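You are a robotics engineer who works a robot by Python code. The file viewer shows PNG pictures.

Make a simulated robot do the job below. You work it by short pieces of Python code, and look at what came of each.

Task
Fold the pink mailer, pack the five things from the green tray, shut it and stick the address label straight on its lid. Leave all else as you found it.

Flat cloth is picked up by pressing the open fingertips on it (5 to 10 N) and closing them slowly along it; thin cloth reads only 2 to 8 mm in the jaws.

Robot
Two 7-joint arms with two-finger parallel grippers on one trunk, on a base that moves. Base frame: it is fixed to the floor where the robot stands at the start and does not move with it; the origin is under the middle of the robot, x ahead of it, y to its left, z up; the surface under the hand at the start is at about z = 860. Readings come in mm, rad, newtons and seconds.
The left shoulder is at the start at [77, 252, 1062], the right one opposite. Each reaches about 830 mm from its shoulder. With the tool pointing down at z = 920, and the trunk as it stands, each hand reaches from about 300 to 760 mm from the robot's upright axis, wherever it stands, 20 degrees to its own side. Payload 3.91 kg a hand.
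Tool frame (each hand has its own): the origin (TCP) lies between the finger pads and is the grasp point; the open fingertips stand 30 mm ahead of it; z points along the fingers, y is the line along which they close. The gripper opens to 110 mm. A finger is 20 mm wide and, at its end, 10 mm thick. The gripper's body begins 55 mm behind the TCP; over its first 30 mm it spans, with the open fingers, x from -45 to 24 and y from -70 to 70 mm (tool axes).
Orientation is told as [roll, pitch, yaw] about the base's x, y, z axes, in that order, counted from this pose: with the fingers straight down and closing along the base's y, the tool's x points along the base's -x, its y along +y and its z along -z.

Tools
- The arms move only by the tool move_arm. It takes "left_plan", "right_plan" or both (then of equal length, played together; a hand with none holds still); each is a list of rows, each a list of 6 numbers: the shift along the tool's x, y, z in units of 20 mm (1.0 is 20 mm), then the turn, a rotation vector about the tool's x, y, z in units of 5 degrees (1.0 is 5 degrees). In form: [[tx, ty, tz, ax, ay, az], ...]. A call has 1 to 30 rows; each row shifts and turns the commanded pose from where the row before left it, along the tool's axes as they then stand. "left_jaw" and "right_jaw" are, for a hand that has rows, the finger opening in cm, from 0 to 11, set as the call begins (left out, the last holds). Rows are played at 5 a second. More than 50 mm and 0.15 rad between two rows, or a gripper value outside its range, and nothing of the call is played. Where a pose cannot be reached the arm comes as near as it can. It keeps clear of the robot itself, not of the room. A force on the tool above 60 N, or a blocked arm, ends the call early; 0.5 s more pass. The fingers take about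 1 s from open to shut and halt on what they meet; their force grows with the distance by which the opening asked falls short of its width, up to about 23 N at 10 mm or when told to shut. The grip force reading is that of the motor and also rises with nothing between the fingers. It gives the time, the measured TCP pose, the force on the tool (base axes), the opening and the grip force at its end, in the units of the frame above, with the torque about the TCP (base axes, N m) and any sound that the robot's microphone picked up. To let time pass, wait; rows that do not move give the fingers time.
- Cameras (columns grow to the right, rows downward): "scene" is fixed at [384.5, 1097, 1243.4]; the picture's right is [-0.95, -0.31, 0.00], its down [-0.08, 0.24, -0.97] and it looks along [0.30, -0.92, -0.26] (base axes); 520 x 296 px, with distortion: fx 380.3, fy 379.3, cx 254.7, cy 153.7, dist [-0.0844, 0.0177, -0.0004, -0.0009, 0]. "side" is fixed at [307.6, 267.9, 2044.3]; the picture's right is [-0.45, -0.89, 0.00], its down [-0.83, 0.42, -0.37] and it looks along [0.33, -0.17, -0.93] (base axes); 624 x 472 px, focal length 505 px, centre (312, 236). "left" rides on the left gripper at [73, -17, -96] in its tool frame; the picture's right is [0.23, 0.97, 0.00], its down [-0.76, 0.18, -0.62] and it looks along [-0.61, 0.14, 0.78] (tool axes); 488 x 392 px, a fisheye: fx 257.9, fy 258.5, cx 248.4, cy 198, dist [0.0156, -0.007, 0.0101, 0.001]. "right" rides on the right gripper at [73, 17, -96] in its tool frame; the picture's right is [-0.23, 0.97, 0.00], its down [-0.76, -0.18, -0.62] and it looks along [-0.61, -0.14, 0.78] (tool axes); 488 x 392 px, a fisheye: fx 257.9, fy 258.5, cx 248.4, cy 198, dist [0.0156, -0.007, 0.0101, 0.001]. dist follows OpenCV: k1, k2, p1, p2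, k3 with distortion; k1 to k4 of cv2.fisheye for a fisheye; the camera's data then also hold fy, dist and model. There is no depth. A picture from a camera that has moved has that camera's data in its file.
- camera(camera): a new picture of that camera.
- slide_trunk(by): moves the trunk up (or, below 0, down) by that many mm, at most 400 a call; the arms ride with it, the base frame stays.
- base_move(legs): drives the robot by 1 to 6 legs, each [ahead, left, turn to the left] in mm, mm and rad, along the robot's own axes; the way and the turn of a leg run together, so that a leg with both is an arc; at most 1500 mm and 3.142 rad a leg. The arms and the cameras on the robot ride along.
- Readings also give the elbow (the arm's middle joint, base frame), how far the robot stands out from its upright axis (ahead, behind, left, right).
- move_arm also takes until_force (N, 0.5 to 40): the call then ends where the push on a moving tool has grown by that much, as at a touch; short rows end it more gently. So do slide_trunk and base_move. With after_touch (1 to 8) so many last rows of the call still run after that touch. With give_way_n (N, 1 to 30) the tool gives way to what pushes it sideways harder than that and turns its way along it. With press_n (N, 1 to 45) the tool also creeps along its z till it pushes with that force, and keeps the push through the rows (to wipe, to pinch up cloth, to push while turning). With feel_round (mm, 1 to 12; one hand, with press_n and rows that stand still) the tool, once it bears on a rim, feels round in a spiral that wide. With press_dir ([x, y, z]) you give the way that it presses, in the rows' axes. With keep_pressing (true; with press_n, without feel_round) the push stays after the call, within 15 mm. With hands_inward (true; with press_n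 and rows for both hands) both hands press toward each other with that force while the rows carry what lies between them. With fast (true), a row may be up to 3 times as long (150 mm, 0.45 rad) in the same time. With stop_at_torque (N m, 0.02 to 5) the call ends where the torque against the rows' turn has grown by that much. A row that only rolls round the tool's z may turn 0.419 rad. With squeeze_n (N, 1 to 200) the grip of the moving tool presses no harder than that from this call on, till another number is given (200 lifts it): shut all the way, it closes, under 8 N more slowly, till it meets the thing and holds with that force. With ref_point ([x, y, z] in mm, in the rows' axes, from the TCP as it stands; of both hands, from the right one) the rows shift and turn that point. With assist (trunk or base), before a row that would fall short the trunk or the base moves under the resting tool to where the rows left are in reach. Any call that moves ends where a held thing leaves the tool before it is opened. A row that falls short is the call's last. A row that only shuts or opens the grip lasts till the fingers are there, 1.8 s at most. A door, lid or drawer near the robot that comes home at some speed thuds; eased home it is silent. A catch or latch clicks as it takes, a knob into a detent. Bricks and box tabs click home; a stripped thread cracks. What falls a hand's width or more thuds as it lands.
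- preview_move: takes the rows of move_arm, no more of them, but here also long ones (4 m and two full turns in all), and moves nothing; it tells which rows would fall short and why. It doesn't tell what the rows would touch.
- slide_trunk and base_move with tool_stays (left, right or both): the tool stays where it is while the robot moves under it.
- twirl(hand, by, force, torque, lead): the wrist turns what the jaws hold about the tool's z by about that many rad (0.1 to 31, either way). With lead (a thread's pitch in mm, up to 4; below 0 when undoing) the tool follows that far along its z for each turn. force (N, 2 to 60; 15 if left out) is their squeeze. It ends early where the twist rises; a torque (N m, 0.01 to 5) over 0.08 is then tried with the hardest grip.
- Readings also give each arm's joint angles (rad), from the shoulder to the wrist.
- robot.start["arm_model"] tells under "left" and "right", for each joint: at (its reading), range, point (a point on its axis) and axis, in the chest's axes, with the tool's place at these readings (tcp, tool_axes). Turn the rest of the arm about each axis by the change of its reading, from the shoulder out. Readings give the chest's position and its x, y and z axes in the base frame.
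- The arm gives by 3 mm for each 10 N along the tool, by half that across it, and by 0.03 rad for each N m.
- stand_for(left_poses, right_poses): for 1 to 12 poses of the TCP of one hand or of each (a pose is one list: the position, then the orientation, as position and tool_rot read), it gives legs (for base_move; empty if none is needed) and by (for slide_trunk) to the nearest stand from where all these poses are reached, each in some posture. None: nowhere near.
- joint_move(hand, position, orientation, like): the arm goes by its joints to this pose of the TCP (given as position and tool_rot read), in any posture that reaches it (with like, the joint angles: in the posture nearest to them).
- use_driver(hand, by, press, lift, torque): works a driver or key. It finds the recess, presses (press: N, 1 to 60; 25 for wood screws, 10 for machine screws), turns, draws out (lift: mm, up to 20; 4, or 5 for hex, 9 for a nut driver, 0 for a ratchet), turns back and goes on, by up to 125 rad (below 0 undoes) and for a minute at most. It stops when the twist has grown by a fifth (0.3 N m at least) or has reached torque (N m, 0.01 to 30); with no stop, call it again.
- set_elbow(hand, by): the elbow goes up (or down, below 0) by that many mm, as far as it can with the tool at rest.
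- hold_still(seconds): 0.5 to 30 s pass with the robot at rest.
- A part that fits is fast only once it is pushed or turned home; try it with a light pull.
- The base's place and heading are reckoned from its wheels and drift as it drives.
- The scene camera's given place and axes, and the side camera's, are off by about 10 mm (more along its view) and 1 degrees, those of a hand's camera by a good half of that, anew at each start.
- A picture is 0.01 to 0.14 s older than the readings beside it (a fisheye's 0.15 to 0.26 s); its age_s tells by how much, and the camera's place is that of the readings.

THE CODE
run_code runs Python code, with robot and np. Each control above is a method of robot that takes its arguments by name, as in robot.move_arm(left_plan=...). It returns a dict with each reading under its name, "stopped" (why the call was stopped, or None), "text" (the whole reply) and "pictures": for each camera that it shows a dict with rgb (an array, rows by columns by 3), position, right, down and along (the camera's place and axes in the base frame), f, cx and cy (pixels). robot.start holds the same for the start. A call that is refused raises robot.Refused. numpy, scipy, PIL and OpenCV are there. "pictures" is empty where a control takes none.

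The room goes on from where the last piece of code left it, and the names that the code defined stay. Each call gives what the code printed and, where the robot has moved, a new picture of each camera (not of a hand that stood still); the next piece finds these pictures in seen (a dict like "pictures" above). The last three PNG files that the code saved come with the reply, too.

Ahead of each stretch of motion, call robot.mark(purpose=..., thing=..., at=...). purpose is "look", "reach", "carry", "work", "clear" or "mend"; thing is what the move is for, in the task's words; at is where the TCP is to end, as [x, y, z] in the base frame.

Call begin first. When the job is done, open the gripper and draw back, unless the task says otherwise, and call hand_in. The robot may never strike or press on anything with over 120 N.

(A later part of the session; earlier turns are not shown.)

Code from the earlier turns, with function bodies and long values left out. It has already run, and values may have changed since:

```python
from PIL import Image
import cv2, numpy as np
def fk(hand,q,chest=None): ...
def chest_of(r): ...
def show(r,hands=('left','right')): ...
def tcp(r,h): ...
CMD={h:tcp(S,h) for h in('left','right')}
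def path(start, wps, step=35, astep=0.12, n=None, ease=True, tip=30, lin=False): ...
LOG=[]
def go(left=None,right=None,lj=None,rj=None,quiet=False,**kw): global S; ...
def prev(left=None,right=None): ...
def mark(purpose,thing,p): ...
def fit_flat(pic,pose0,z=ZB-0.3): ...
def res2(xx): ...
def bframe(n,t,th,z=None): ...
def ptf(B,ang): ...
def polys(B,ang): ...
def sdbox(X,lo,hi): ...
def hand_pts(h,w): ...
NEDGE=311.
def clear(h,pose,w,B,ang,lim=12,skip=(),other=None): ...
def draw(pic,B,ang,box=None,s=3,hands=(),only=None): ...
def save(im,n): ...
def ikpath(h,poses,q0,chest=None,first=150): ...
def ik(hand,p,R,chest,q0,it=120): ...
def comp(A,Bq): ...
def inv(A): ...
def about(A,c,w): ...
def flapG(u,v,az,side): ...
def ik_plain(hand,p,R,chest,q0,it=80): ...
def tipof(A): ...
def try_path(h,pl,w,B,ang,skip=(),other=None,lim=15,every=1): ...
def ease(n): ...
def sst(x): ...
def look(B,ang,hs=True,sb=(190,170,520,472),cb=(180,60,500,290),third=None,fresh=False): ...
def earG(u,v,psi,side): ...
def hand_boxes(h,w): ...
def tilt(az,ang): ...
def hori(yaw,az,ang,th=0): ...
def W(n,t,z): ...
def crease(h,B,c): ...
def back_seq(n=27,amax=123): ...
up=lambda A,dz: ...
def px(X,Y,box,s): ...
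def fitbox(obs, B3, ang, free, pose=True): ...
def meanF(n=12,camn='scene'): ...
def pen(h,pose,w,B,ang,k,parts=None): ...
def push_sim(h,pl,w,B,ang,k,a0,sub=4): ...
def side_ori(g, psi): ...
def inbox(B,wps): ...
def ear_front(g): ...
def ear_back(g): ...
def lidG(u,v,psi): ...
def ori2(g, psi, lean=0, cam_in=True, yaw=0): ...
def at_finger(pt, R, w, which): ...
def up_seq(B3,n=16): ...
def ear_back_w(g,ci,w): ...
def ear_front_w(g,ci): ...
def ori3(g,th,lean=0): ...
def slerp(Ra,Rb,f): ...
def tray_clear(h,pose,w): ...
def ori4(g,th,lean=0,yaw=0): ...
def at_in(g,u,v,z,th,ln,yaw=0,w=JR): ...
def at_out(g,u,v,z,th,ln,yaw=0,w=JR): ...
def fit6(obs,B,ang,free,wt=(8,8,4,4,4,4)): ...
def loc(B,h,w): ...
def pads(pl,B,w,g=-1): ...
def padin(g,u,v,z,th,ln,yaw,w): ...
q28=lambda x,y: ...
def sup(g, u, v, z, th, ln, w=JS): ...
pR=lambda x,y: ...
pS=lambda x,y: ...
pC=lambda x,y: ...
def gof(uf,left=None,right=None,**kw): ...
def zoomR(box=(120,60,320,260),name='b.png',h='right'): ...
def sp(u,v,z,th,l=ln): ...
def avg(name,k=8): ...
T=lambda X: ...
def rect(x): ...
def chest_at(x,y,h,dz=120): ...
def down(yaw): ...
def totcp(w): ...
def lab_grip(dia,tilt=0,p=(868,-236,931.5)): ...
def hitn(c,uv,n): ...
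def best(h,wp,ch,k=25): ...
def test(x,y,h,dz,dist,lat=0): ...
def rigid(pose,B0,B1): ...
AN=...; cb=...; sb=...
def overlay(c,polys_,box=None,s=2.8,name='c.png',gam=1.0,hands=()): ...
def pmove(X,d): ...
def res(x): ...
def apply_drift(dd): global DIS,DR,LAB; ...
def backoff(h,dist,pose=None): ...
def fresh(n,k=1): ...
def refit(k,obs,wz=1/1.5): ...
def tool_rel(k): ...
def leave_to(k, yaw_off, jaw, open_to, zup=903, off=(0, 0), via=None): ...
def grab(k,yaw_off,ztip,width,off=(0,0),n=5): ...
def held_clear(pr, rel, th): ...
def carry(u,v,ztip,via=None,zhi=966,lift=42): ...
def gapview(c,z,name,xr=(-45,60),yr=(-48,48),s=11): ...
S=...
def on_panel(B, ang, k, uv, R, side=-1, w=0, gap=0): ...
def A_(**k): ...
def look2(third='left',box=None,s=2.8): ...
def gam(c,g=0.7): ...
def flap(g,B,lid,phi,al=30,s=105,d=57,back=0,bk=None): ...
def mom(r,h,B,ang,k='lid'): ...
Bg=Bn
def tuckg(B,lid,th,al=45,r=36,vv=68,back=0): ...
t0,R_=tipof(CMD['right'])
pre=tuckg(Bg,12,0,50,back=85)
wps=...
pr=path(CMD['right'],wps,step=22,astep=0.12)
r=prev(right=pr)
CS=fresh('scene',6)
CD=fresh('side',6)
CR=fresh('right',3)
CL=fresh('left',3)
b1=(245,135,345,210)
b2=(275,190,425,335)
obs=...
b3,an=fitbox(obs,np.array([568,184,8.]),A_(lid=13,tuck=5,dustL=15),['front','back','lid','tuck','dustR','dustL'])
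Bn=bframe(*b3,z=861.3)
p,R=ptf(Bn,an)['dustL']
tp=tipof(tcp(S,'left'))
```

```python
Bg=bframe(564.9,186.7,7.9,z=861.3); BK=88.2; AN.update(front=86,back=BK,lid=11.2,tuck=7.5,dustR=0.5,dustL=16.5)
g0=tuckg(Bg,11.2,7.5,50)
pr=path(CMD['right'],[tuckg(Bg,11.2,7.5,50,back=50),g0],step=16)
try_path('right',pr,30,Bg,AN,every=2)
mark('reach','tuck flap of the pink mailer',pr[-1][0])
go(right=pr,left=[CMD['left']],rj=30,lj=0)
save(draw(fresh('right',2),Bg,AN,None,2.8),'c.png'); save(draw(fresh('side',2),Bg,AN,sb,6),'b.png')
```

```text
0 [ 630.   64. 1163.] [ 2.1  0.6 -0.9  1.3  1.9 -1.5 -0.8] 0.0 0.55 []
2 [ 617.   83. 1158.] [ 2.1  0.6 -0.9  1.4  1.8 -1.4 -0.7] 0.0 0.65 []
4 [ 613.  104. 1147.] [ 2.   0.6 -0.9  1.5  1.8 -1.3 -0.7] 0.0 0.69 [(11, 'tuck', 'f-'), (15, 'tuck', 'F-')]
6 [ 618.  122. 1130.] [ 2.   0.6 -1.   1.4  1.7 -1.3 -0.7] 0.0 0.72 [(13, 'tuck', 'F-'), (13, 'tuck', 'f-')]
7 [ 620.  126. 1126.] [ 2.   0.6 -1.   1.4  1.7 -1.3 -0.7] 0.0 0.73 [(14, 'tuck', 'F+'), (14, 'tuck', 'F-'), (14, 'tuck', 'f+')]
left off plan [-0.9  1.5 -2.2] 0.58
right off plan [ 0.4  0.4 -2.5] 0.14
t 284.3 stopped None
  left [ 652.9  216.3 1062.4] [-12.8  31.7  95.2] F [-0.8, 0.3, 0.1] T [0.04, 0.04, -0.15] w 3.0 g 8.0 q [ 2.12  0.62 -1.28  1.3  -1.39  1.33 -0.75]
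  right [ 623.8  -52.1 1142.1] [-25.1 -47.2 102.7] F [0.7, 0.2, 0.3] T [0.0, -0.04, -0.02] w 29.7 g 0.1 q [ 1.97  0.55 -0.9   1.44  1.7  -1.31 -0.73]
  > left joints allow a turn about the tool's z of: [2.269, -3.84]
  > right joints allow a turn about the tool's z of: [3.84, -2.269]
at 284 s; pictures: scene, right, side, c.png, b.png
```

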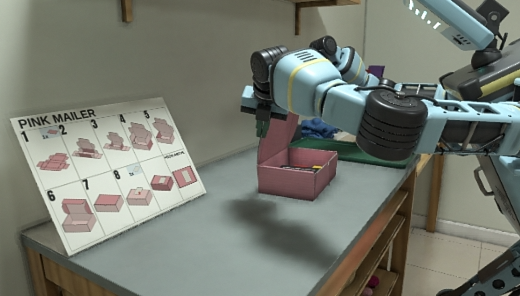

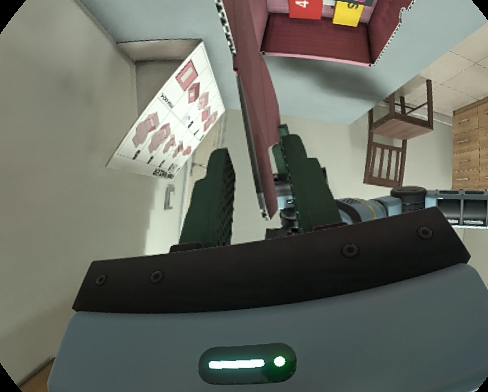

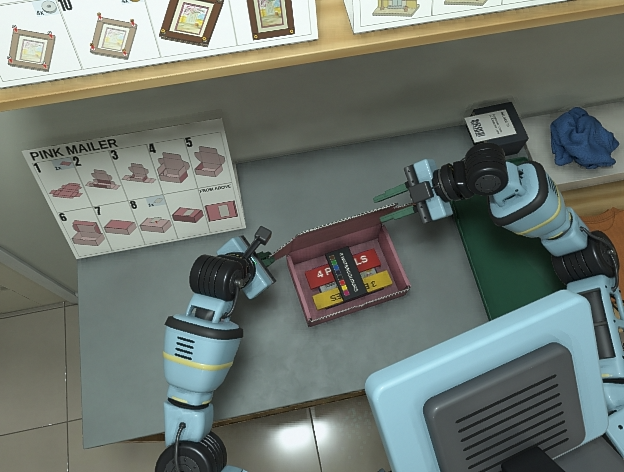

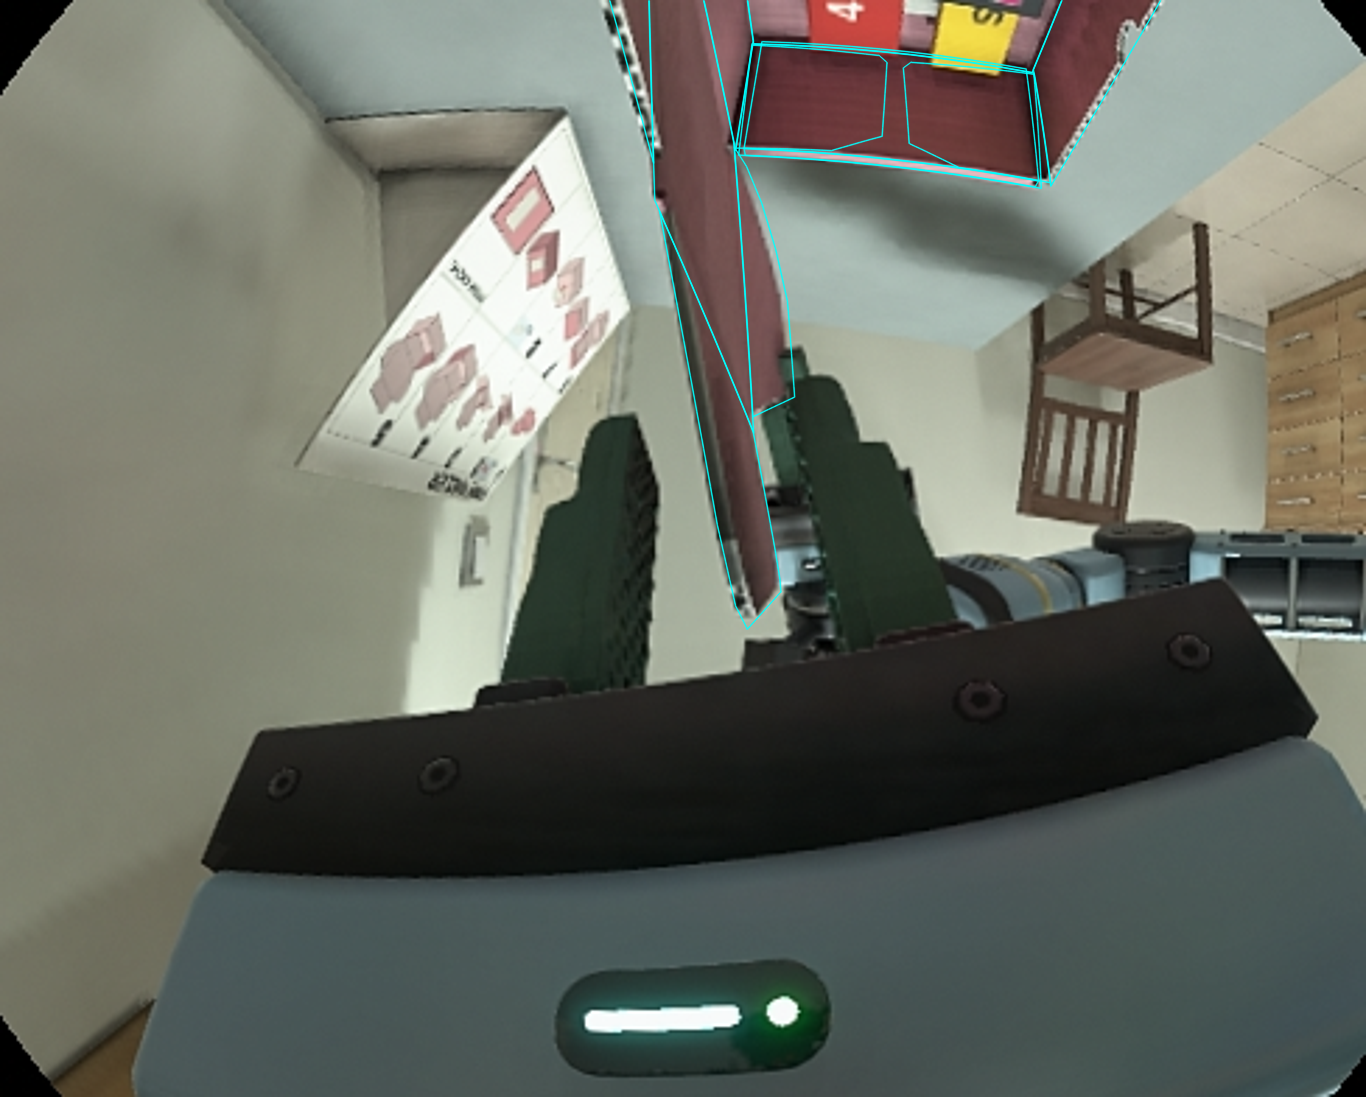

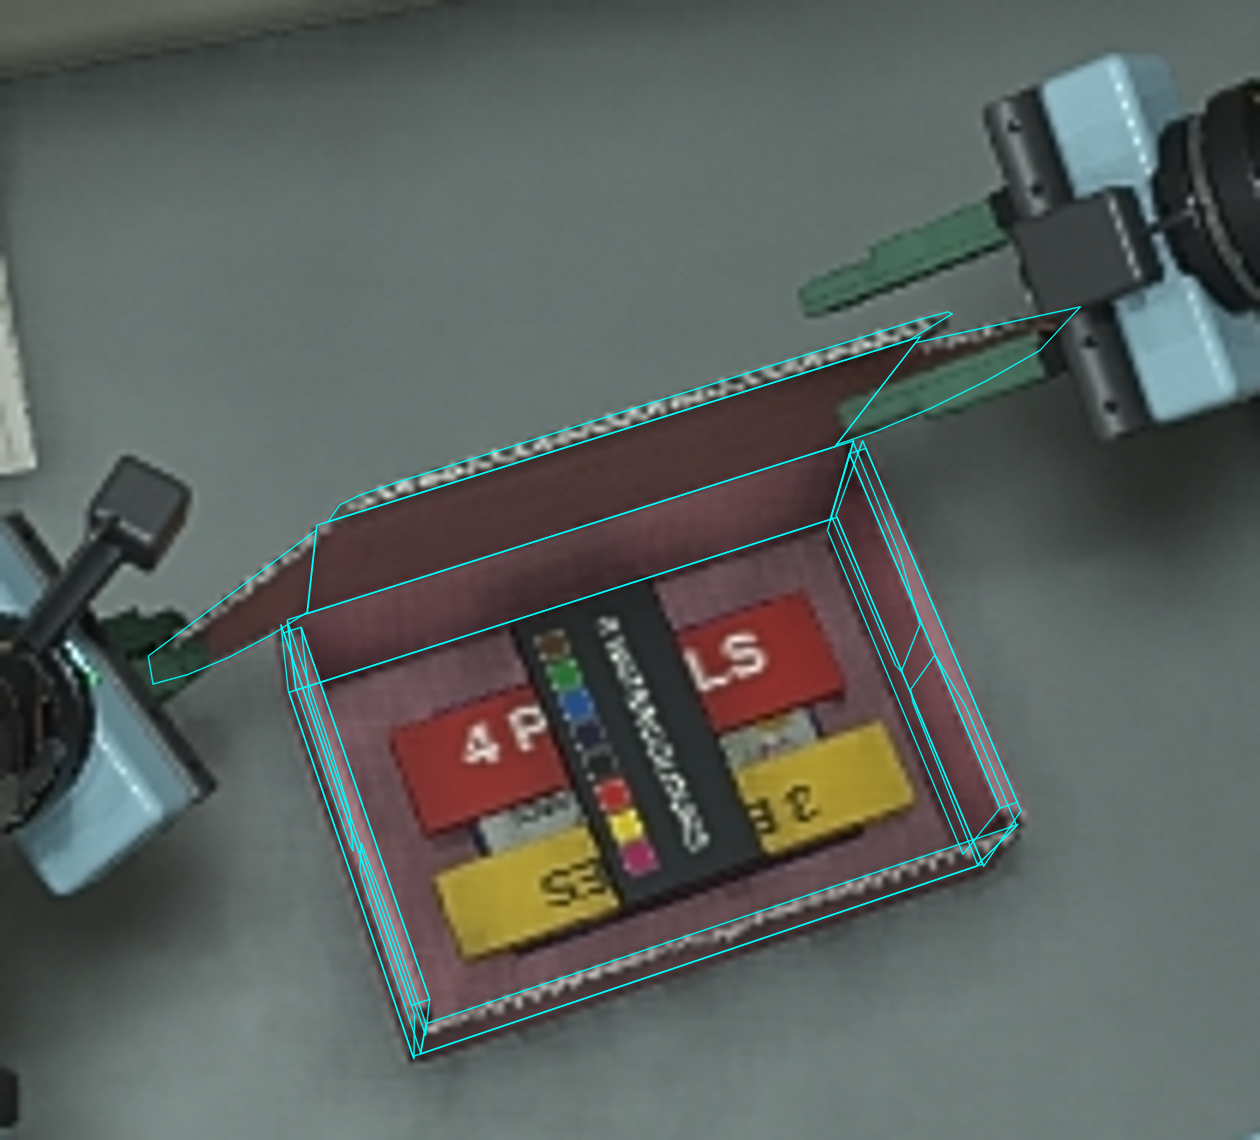

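```python
go(right=[CMD['right']]*4,left=[CMD['left']],rj=0,lj=0,squeeze_n=22.5)
gR=tuckg(Bg,11.2,7.5,50)
# use the measured pose for the hinge's place relative to the hand
offR=comp(inv(totcp([gR])[0]),tcp(S,'right')); dR=comp(inv(tcp(S,'right')),CMD['right']); print(offR[0].round(1),dR[0].round(1))
Tp=lambda lid,th:comp(comp(totcp([tuckg(Bg,lid,th,50)])[0],offR),dR)
ths=[9,13,19]+list(np.arange(26,113,7.))+[116,119,120]
pr=[Tp(11.2,t) for t in ths]; print(len(pr))
try_path('right',pr,2.6,Bg,lambda i:A_(tuck=ths[i]),skip=(('tuck','f'),),every=3,lim=25)
r=prev(right=pr)
```

```text
left off plan [-0.9  1.5 -2.2] 0.58
right off plan [ 0.3  0.5 -2.9] 0.26
t 285.4 stopped None
  left [ 652.9  216.3 1062.4] [-12.8  31.7  95.2] F [-1.2, -0.8, 1.1] T [-0.01, 0.1, -0.14] w 2.9 g 8.0 q [ 2.12  0.62 -1.28  1.3  -1.39  1.33 -0.75]
  right [ 623.8  -52.  1141.7] [-24.9 -47.2 102.6] F [0.9, 0.3, -0.6] T [0.01, 0.07, -0.04] w 2.3 g 23.5 q [ 1.97  0.55 -0.9   1.44  1.7  -1.31 -0.73]
  > left joints allow a turn about the tool's z of: [2.269, -3.84]
  > right joints allow a turn about the tool's z of: [3.84, -2.269]
[1.9 0.5 2.2] [-1.9 -0.4 -2.2]
19
0 [ 619.  126. 1126.] [ 2.   0.6 -0.9  1.5  1.7 -1.3 -0.7] 0.0 0.72 []
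3 [ 609.  124. 1121.] [ 1.9  0.7 -0.9  1.7  1.5 -1.1 -0.8] 0.0 0.8 []
6 [ 600.  123. 1112.] [ 1.8  0.7 -0.9  1.9  1.2 -0.9 -0.8] 0.0 0.57 []
9 [ 595.  122. 1100.] [ 1.6  0.8 -0.9  2.1  0.8 -0.7 -0.8] 0.0 0.44 []
12 [ 595.  122. 1086.] [ 1.4  0.8 -0.9  2.1  0.4 -0.4 -0.9] 0.0 0.44 []
15 [ 599.  123. 1074.] [ 1.2  0.7 -0.7  2.   0.  -0.1 -1. ] 0.0 0.56 [(22, 'lid', 'f+')]
18 [ 602.  123. 1069.] [ 1.1  0.6 -0.7  1.9 -0.1  0.1 -1.1] 0.0 0.66 [(18, 'lid', 'f+'), (18, 'outR', 'body'), (18, 'spR', 'body')]
every row is in reach
at 285 s; pictures: scene, right, side
```

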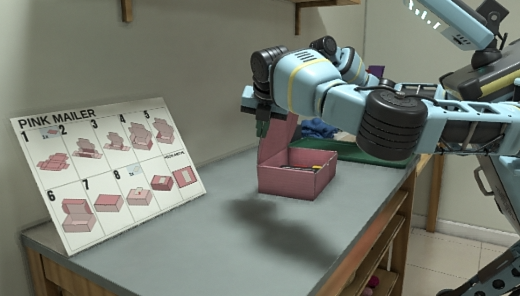

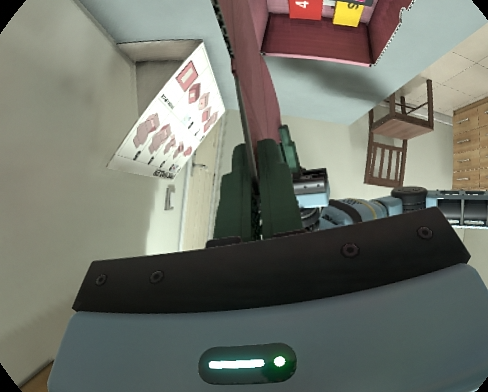

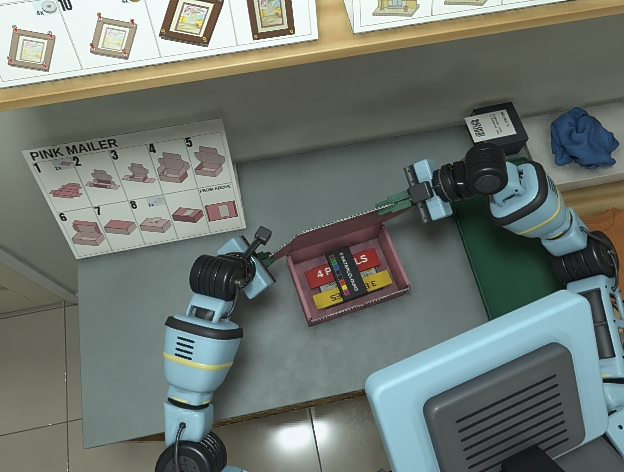

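```python
eR=tcp(S,'right')[0]-CMD['right'][0]
def Tp(lid,th):
    p,R=comp(totcp([tuckg(Bg,lid,th,50)])[0],offR); return (p-eR,R)
pr=[Tp(11.2,t) for t in (9,12,16,21,27,34,41,48,54,58,60,60)]
mark('work','tuck flap of the pink mailer',Tp(11.2,120)[0])
go(right=pr); show(S,('left',)); AN['tuck']=60
print(mom(S,'right',Bg,AN,'tuck'),mom(S,'right',Bg,AN),mom(S,'left',Bg,AN))
look2('right')
```

```text
right off plan [ 0.8  0.3 -1.9] 0.72
t 288.4 stopped None
  right [ 590.9  -48.7 1110.7] [-75.8 -16.3 131.9] F [0.2, -0.7, 0.5] T [-0.08, 0.34, 0.06] w 2.4 g 22.8 q [ 1.69  0.78 -0.93  2.03  0.96 -0.76 -0.81]
  > right joints allow a turn about the tool's z of: [4.712, -4.538]
t 288.4 stopped None
  left [ 653.3  216.6 1061.9] [-13.2  31.6  95.1] F [1.0, 2.2, -0.1] T [0.05, -0.1, -0.06] w 2.9 g 8.2 q [ 2.12  0.62 -1.28  1.3  -1.4   1.33 -0.74]
  > right joints allow a turn about the tool's z of: [4.712, -4.538]
(0.359, [0.2, -0.7, 0.5], [-0.08, 0.34, 0.06]) (0.413, [0.2, -0.7, 0.5], [-0.08, 0.34, 0.06]) (-0.006, [1.0, 2.2, -0.1], [0.05, -0.1, -0.06])
at 288 s; pictures: scene, right, side, a.png, b.png, c.png
```

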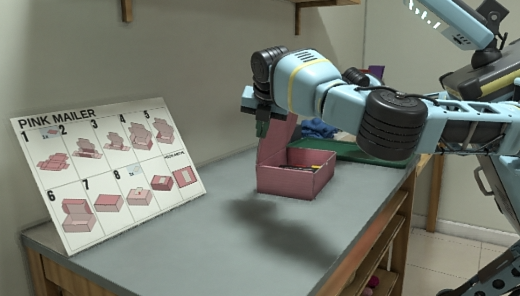

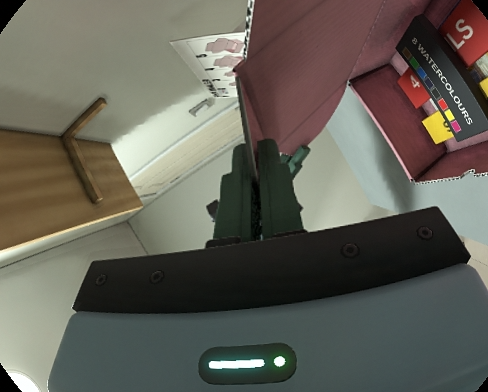

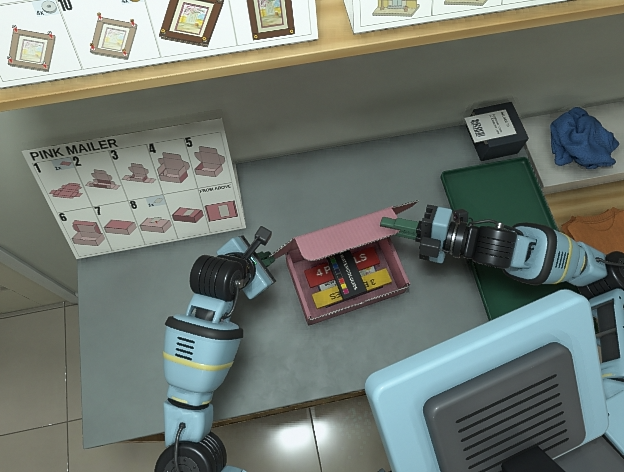

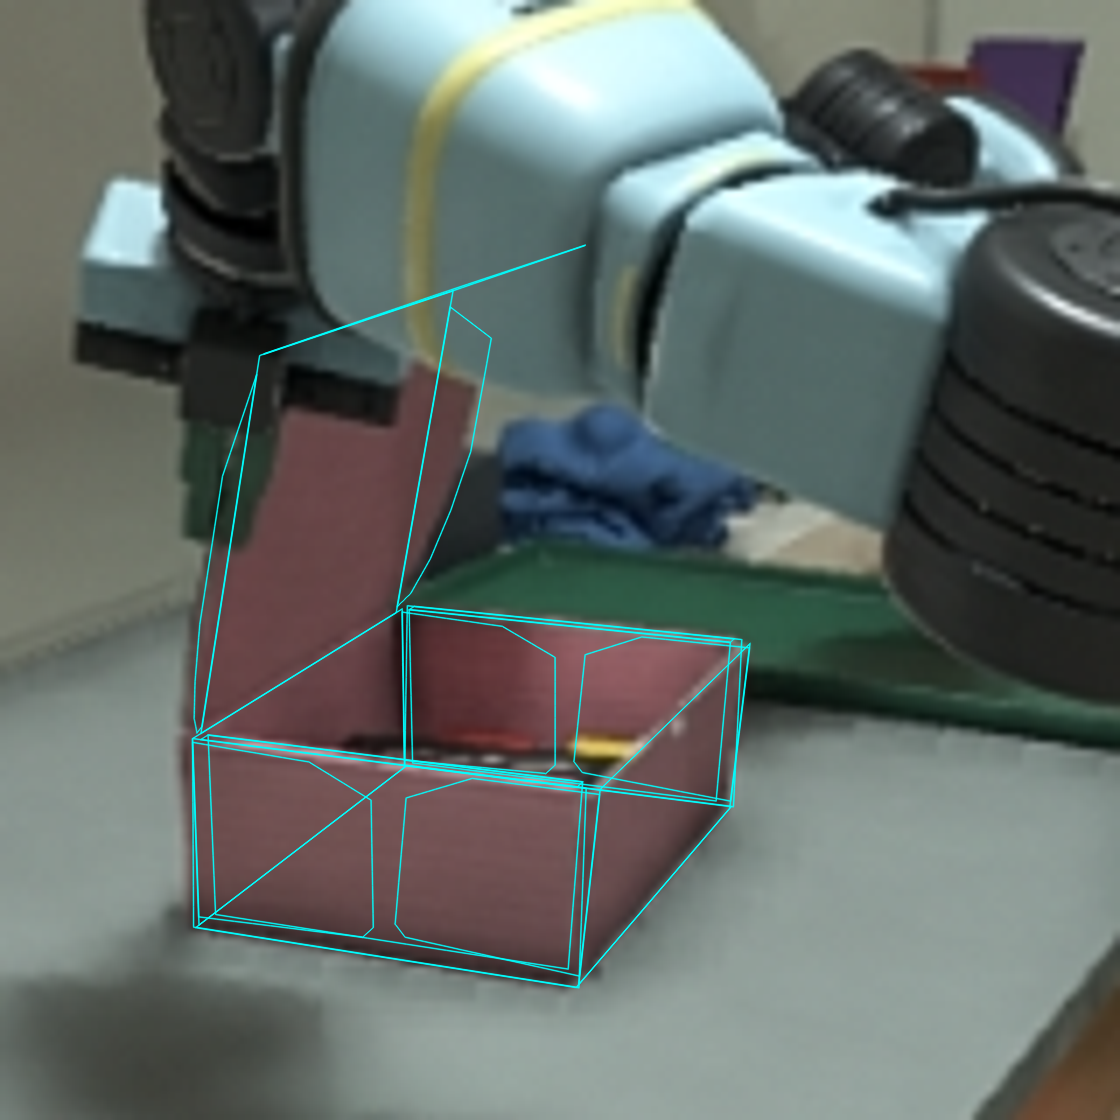

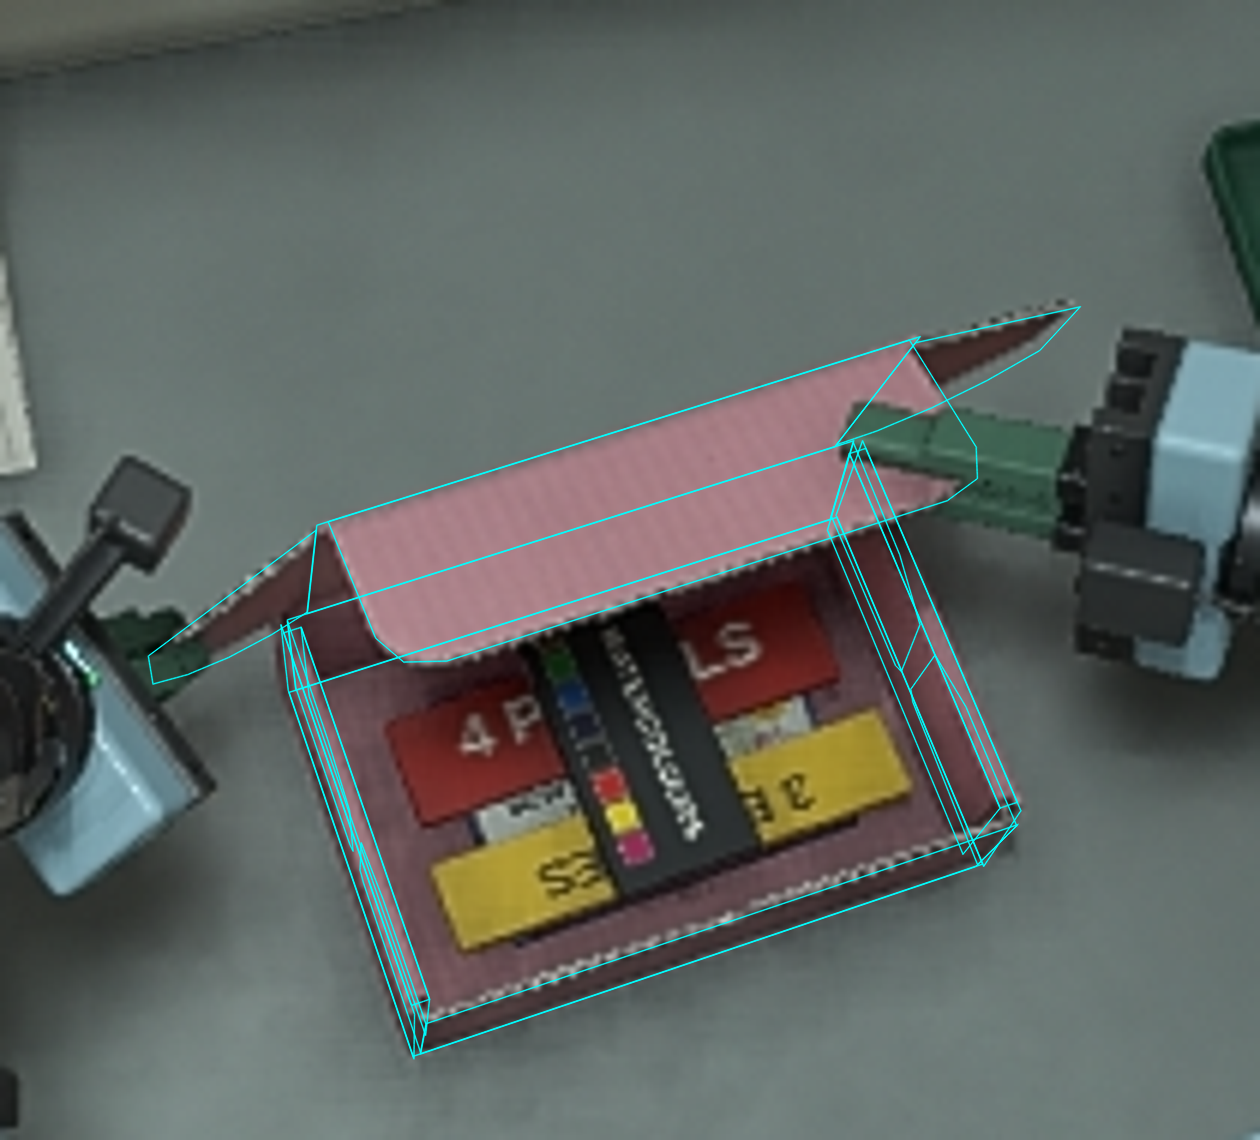

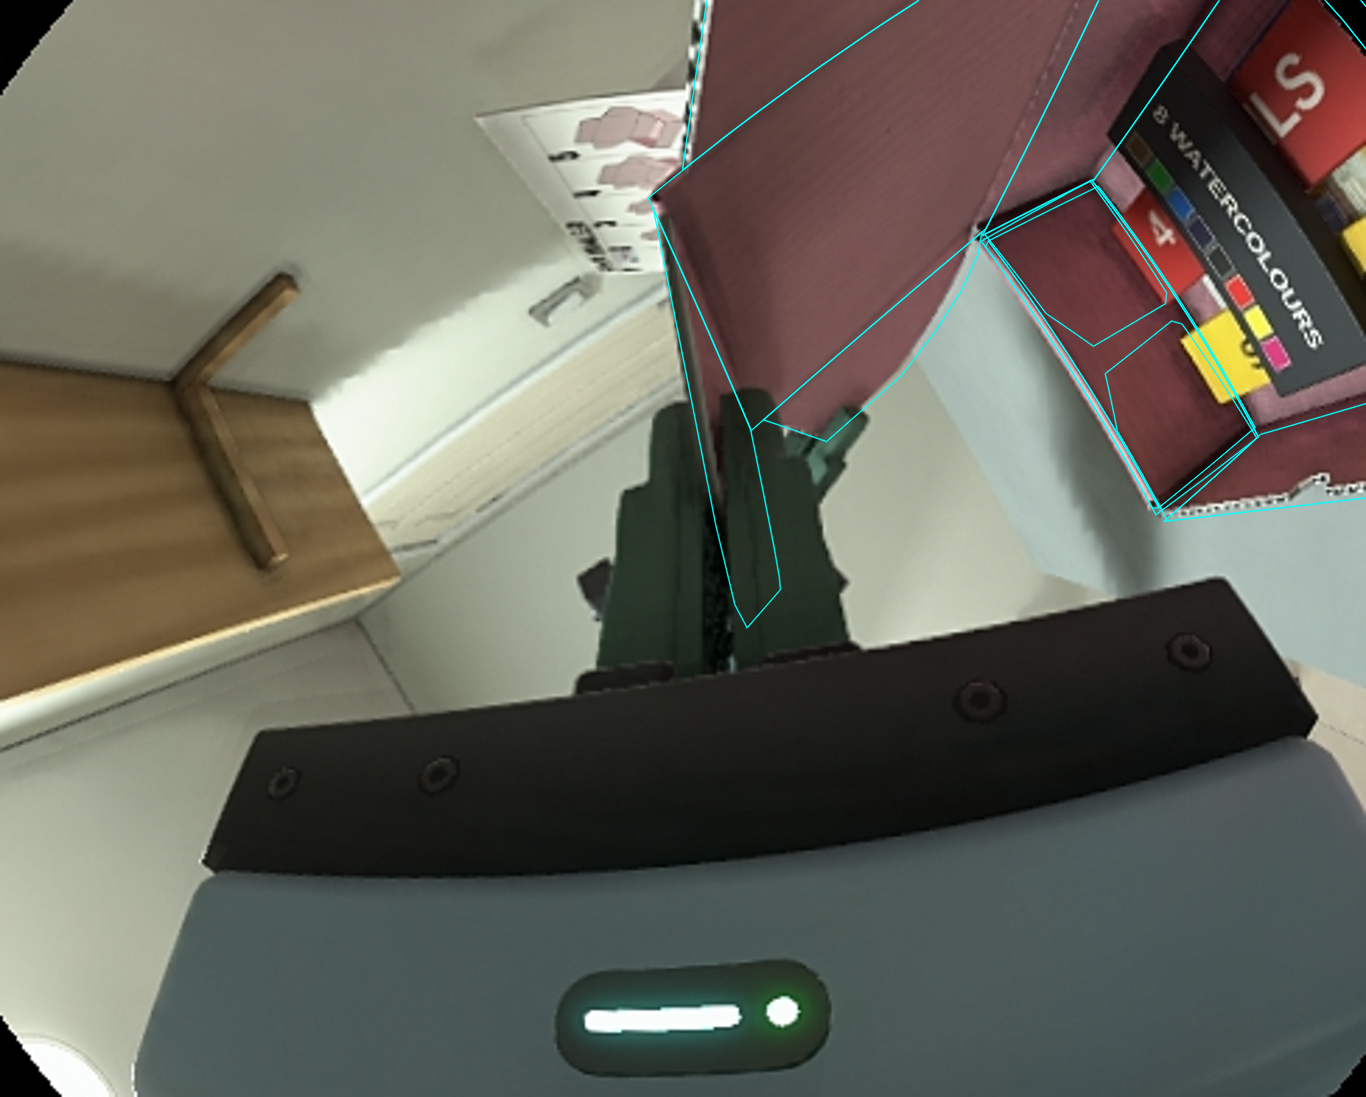

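```python
lidn=12.3
Bg=(Bg[0]+Bg[1]@np.array([2.5,0.5,0]),Bg[1]); AN['lid']=lidn
offR=comp(inv(totcp([tuckg(Bg,lidn,58.9,50)])[0]),tcp(S,'right')); eR=tcp(S,'right')[0]-CMD['right'][0]; print(offR[0].round(1),eR.round(1))
go(right=[Tp(lidn,t) for t in (62,67,74,81,87,90)],quiet=True); AN['tuck']=90
print(90,mom(S,'right',Bg,AN,'tuck'),mom(S,'left',Bg,AN),S['right_width'])
go(right=[Tp(lidn,t) for t in (93,98,105,112,117,120)],left=[CMD['left']],lj=9); AN['tuck']=120
print(120,mom(S,'right',Bg,AN,'tuck'),mom(S,'left',Bg,AN))
look2('right')
```

```text
[ 2.7 -1.3  1.8] [ 0.9  0.  -1.9]
90 (0.327, [-0.6, -2.6, 0.5], [0.01, 0.3, -0.04]) (-0.088, [0.1, 1.2, -0.1], [0.0, -0.08, -0.1]) 2.4
left off plan [ 0.1  1.2 -1.4] 0.39
right off plan [-5.2 -1.4  9.9] 16.5
t 291.2 stopped stopped in row 5 (right hand): the arm was blocked (forearm on something outside); the commanded pose is now the measured one
  left [ 653.8  215.8 1063.2] [-13.2  31.6  95.1] F [0.7, -0.3, -0.8] T [-0.01, -0.02, 0.01] w 9.5 g 0.2 q [ 2.12  0.62 -1.28  1.3  -1.4   1.33 -0.74]
  right [ 592.5  -49.7 1070.1] [-105.3   17.6  132.6] F [-1.1, 0.7, 0.1] T [0.06, 0.21, 0.17] w 2.4 g 23.1 q [ 1.27  0.71 -0.8   1.98  0.16 -0.16 -1.01]
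  > left joints allow a turn about the tool's z of: [2.269, -3.84]
  > right joints allow a turn about the tool's z of: [5.061, -4.014]
  > the right forearm leant on something, up to 24 N
  > stops so far: 1
  > stopped in row 5 (right hand): the arm was blocked (forearm on something outside); the commanded pose is now the measured one
120 (0.245, [-1.1, 0.7, 0.1], [0.06, 0.21, 0.17]) (0.035, [0.7, -0.3, -0.8], [-0.01, -0.02, 0.01])
at 291 s; pictures: scene, right, left, side, a.png, b.png, c.png
```

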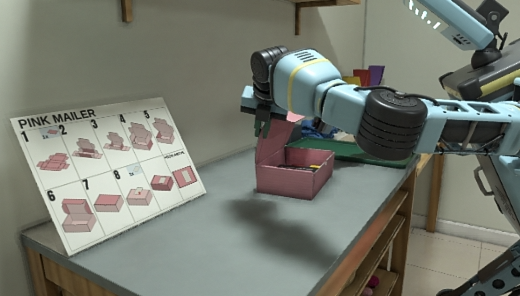

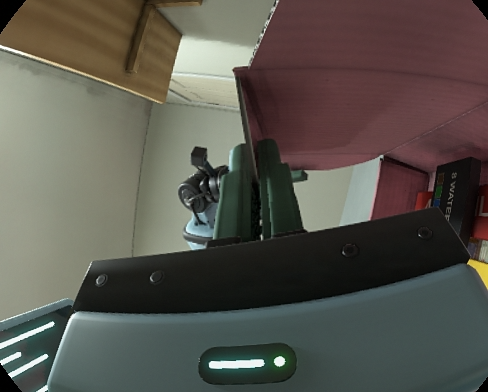

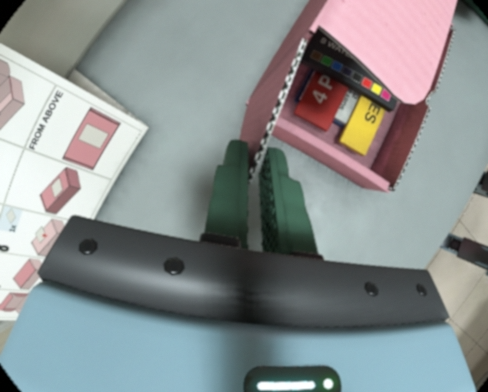

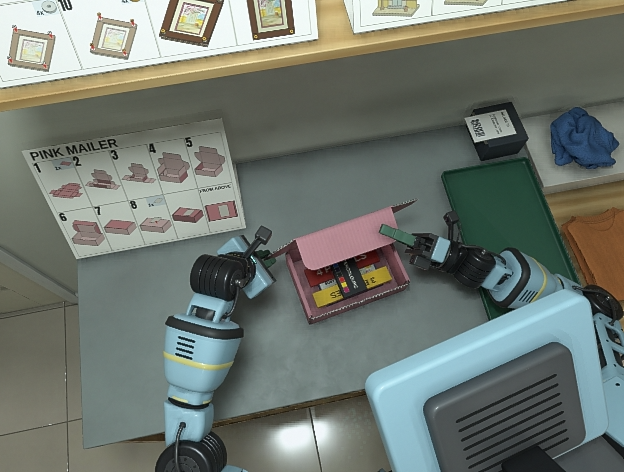

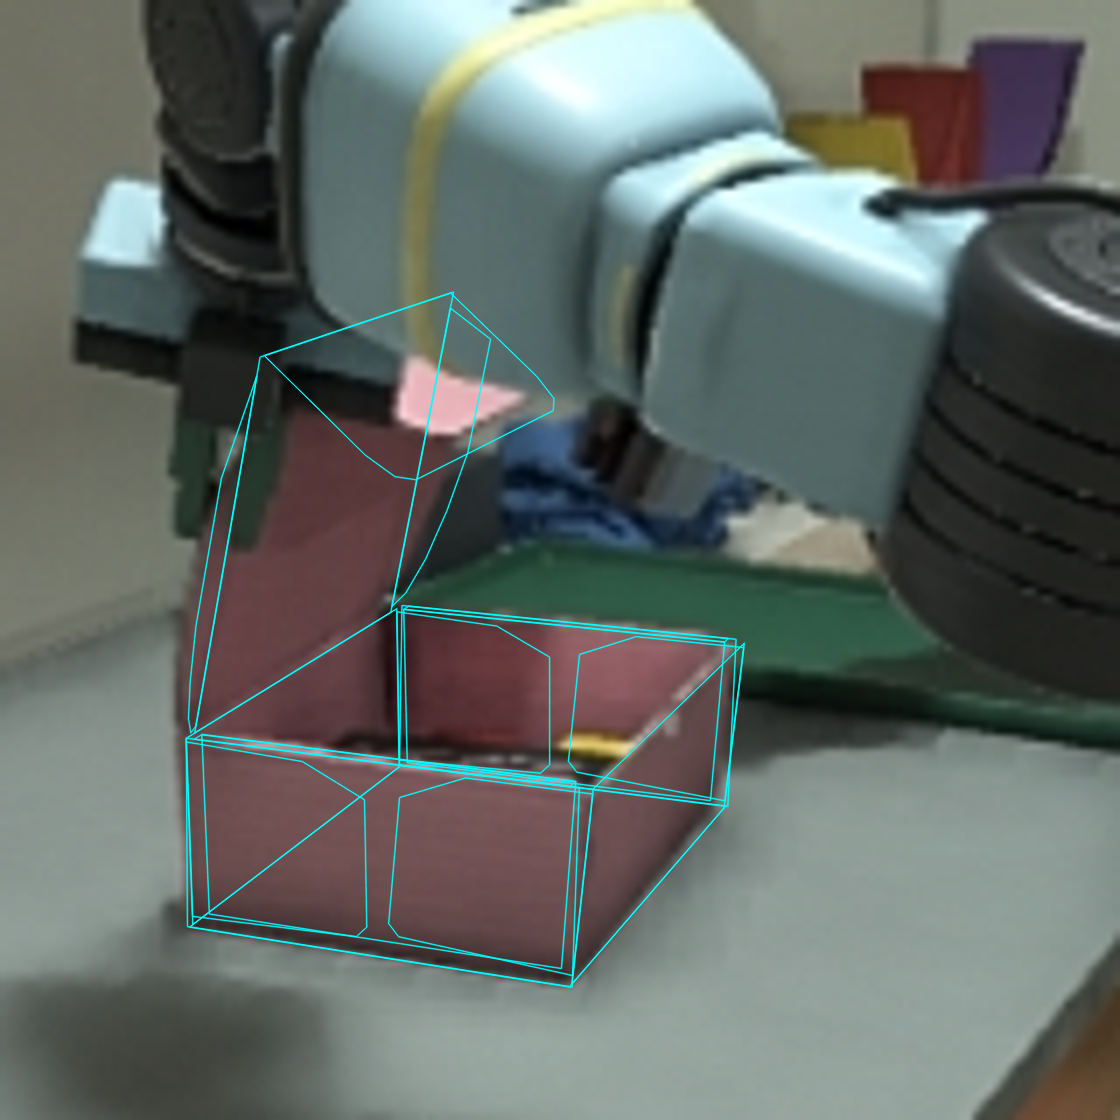

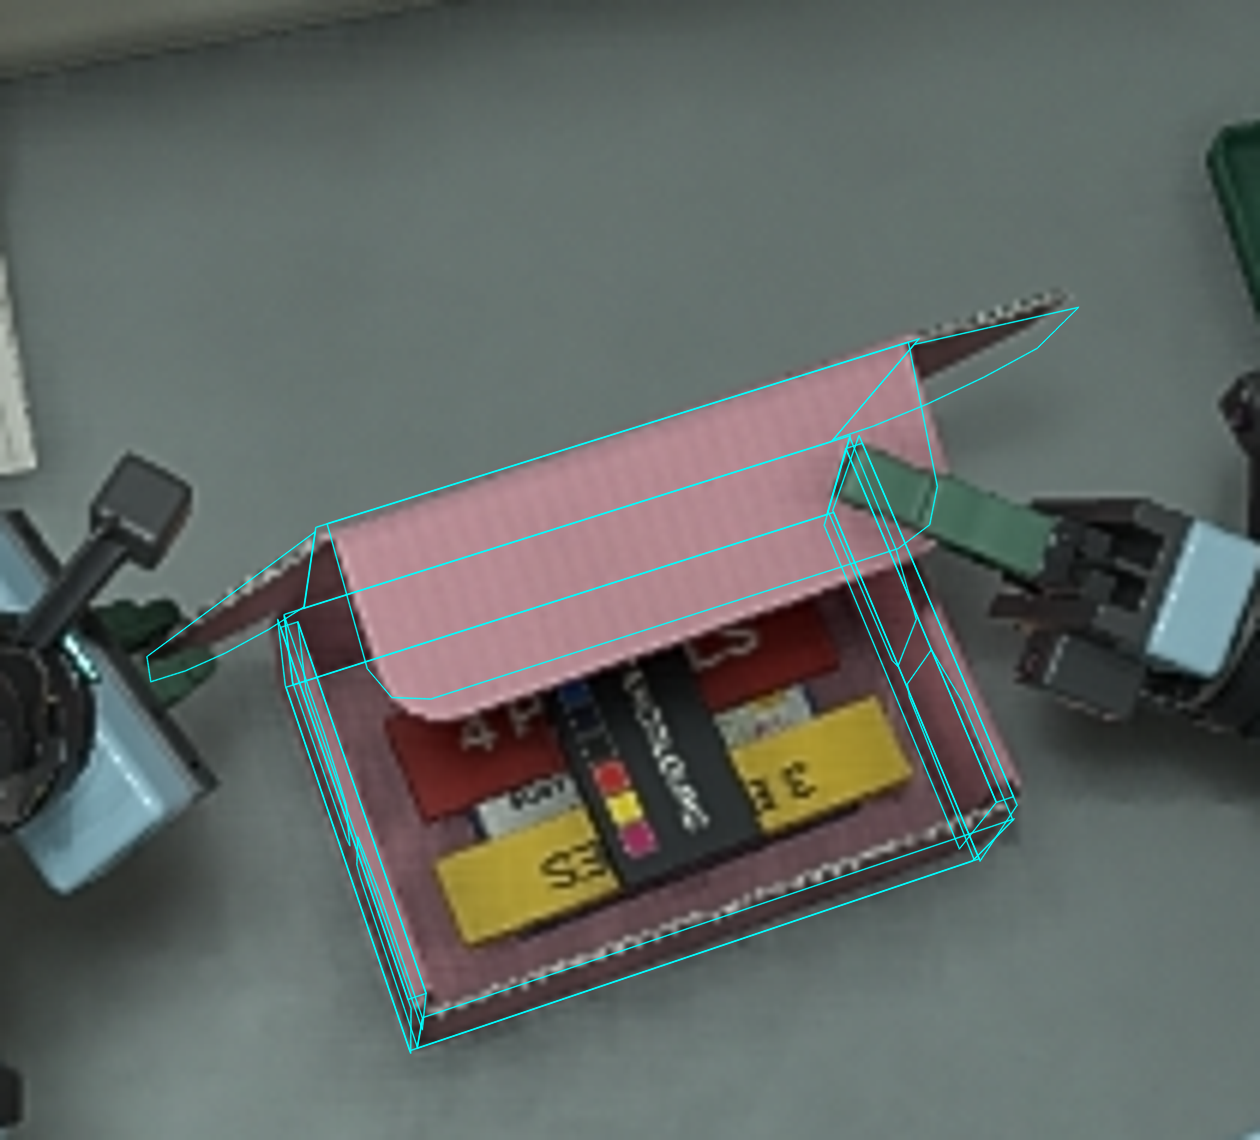

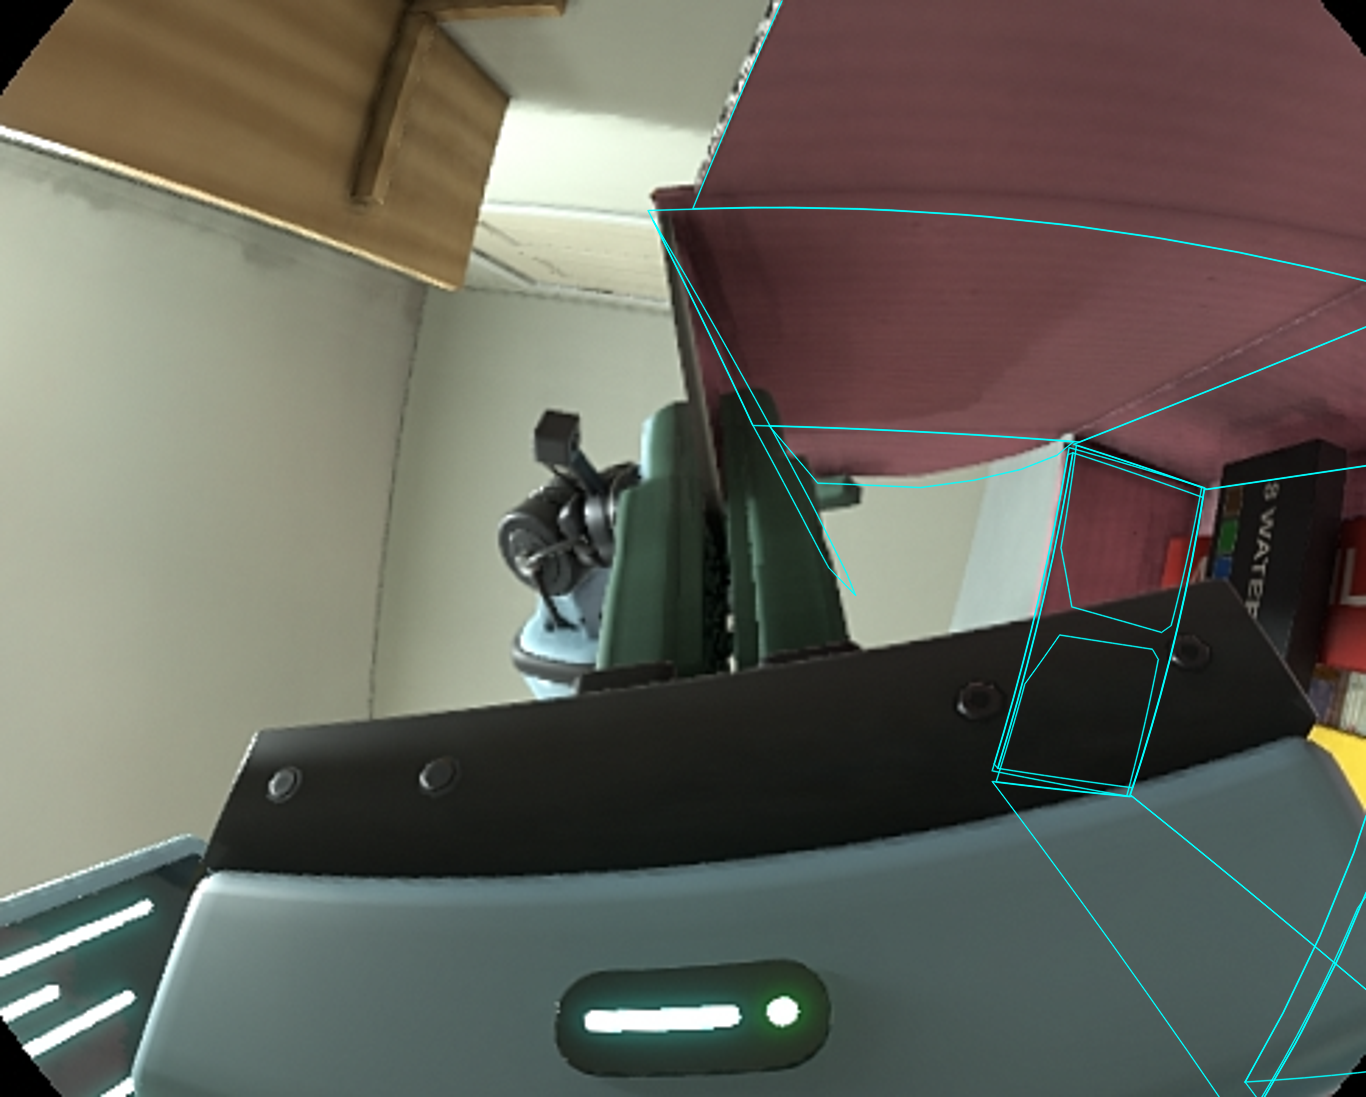

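```python
print(S['right_elbow'],T(np.array(S['right_elbow'])).round())
Tt,Rt,pts,ax=fk('right',np.array(S['right_joint angles']),chest_of(S))
for p in pts: print(T(p).round())
print('NEDGE',NEDGE)
now=fresh('side',6); 
bx=(420,90,624,340)
a=Image.fromarray(CD['rgb']).crop(bx).resize((204*3,250*3),Image.BICUBIC); b=Image.fromarray(now['rgb']).crop(bx).resize((204*3,250*3),Image.BICUBIC)
save(np.hstack([np.array(a),np.array(b)]),'a.png')
nows=fresh('scene',6); bx=(270,90,480,230)
a=Image.fromarray(CS['rgb']).crop(bx).resize((210*5,140*5),Image.BICUBIC); b=Image.fromarray(nows['rgb']).crop(bx).resize((210*5,140*5),Image.BICUBIC)
save(np.vstack([np.array(a),np.array(b)]),'b.png')
```

```text
[275.0, -407.8, 926.6] [ 367. -328.  927.]
[ 107. -120. 1107.]
[ 126. -188. 1107.]
[ 193. -237. 1052.]
[ 369. -330.  927.]
[ 428. -249.  948.]
[ 498.  -66. 1021.]
[ 523.  -19. 1034.]
NEDGE 311.0
at 291 s; pictures: a.png, b.png
```

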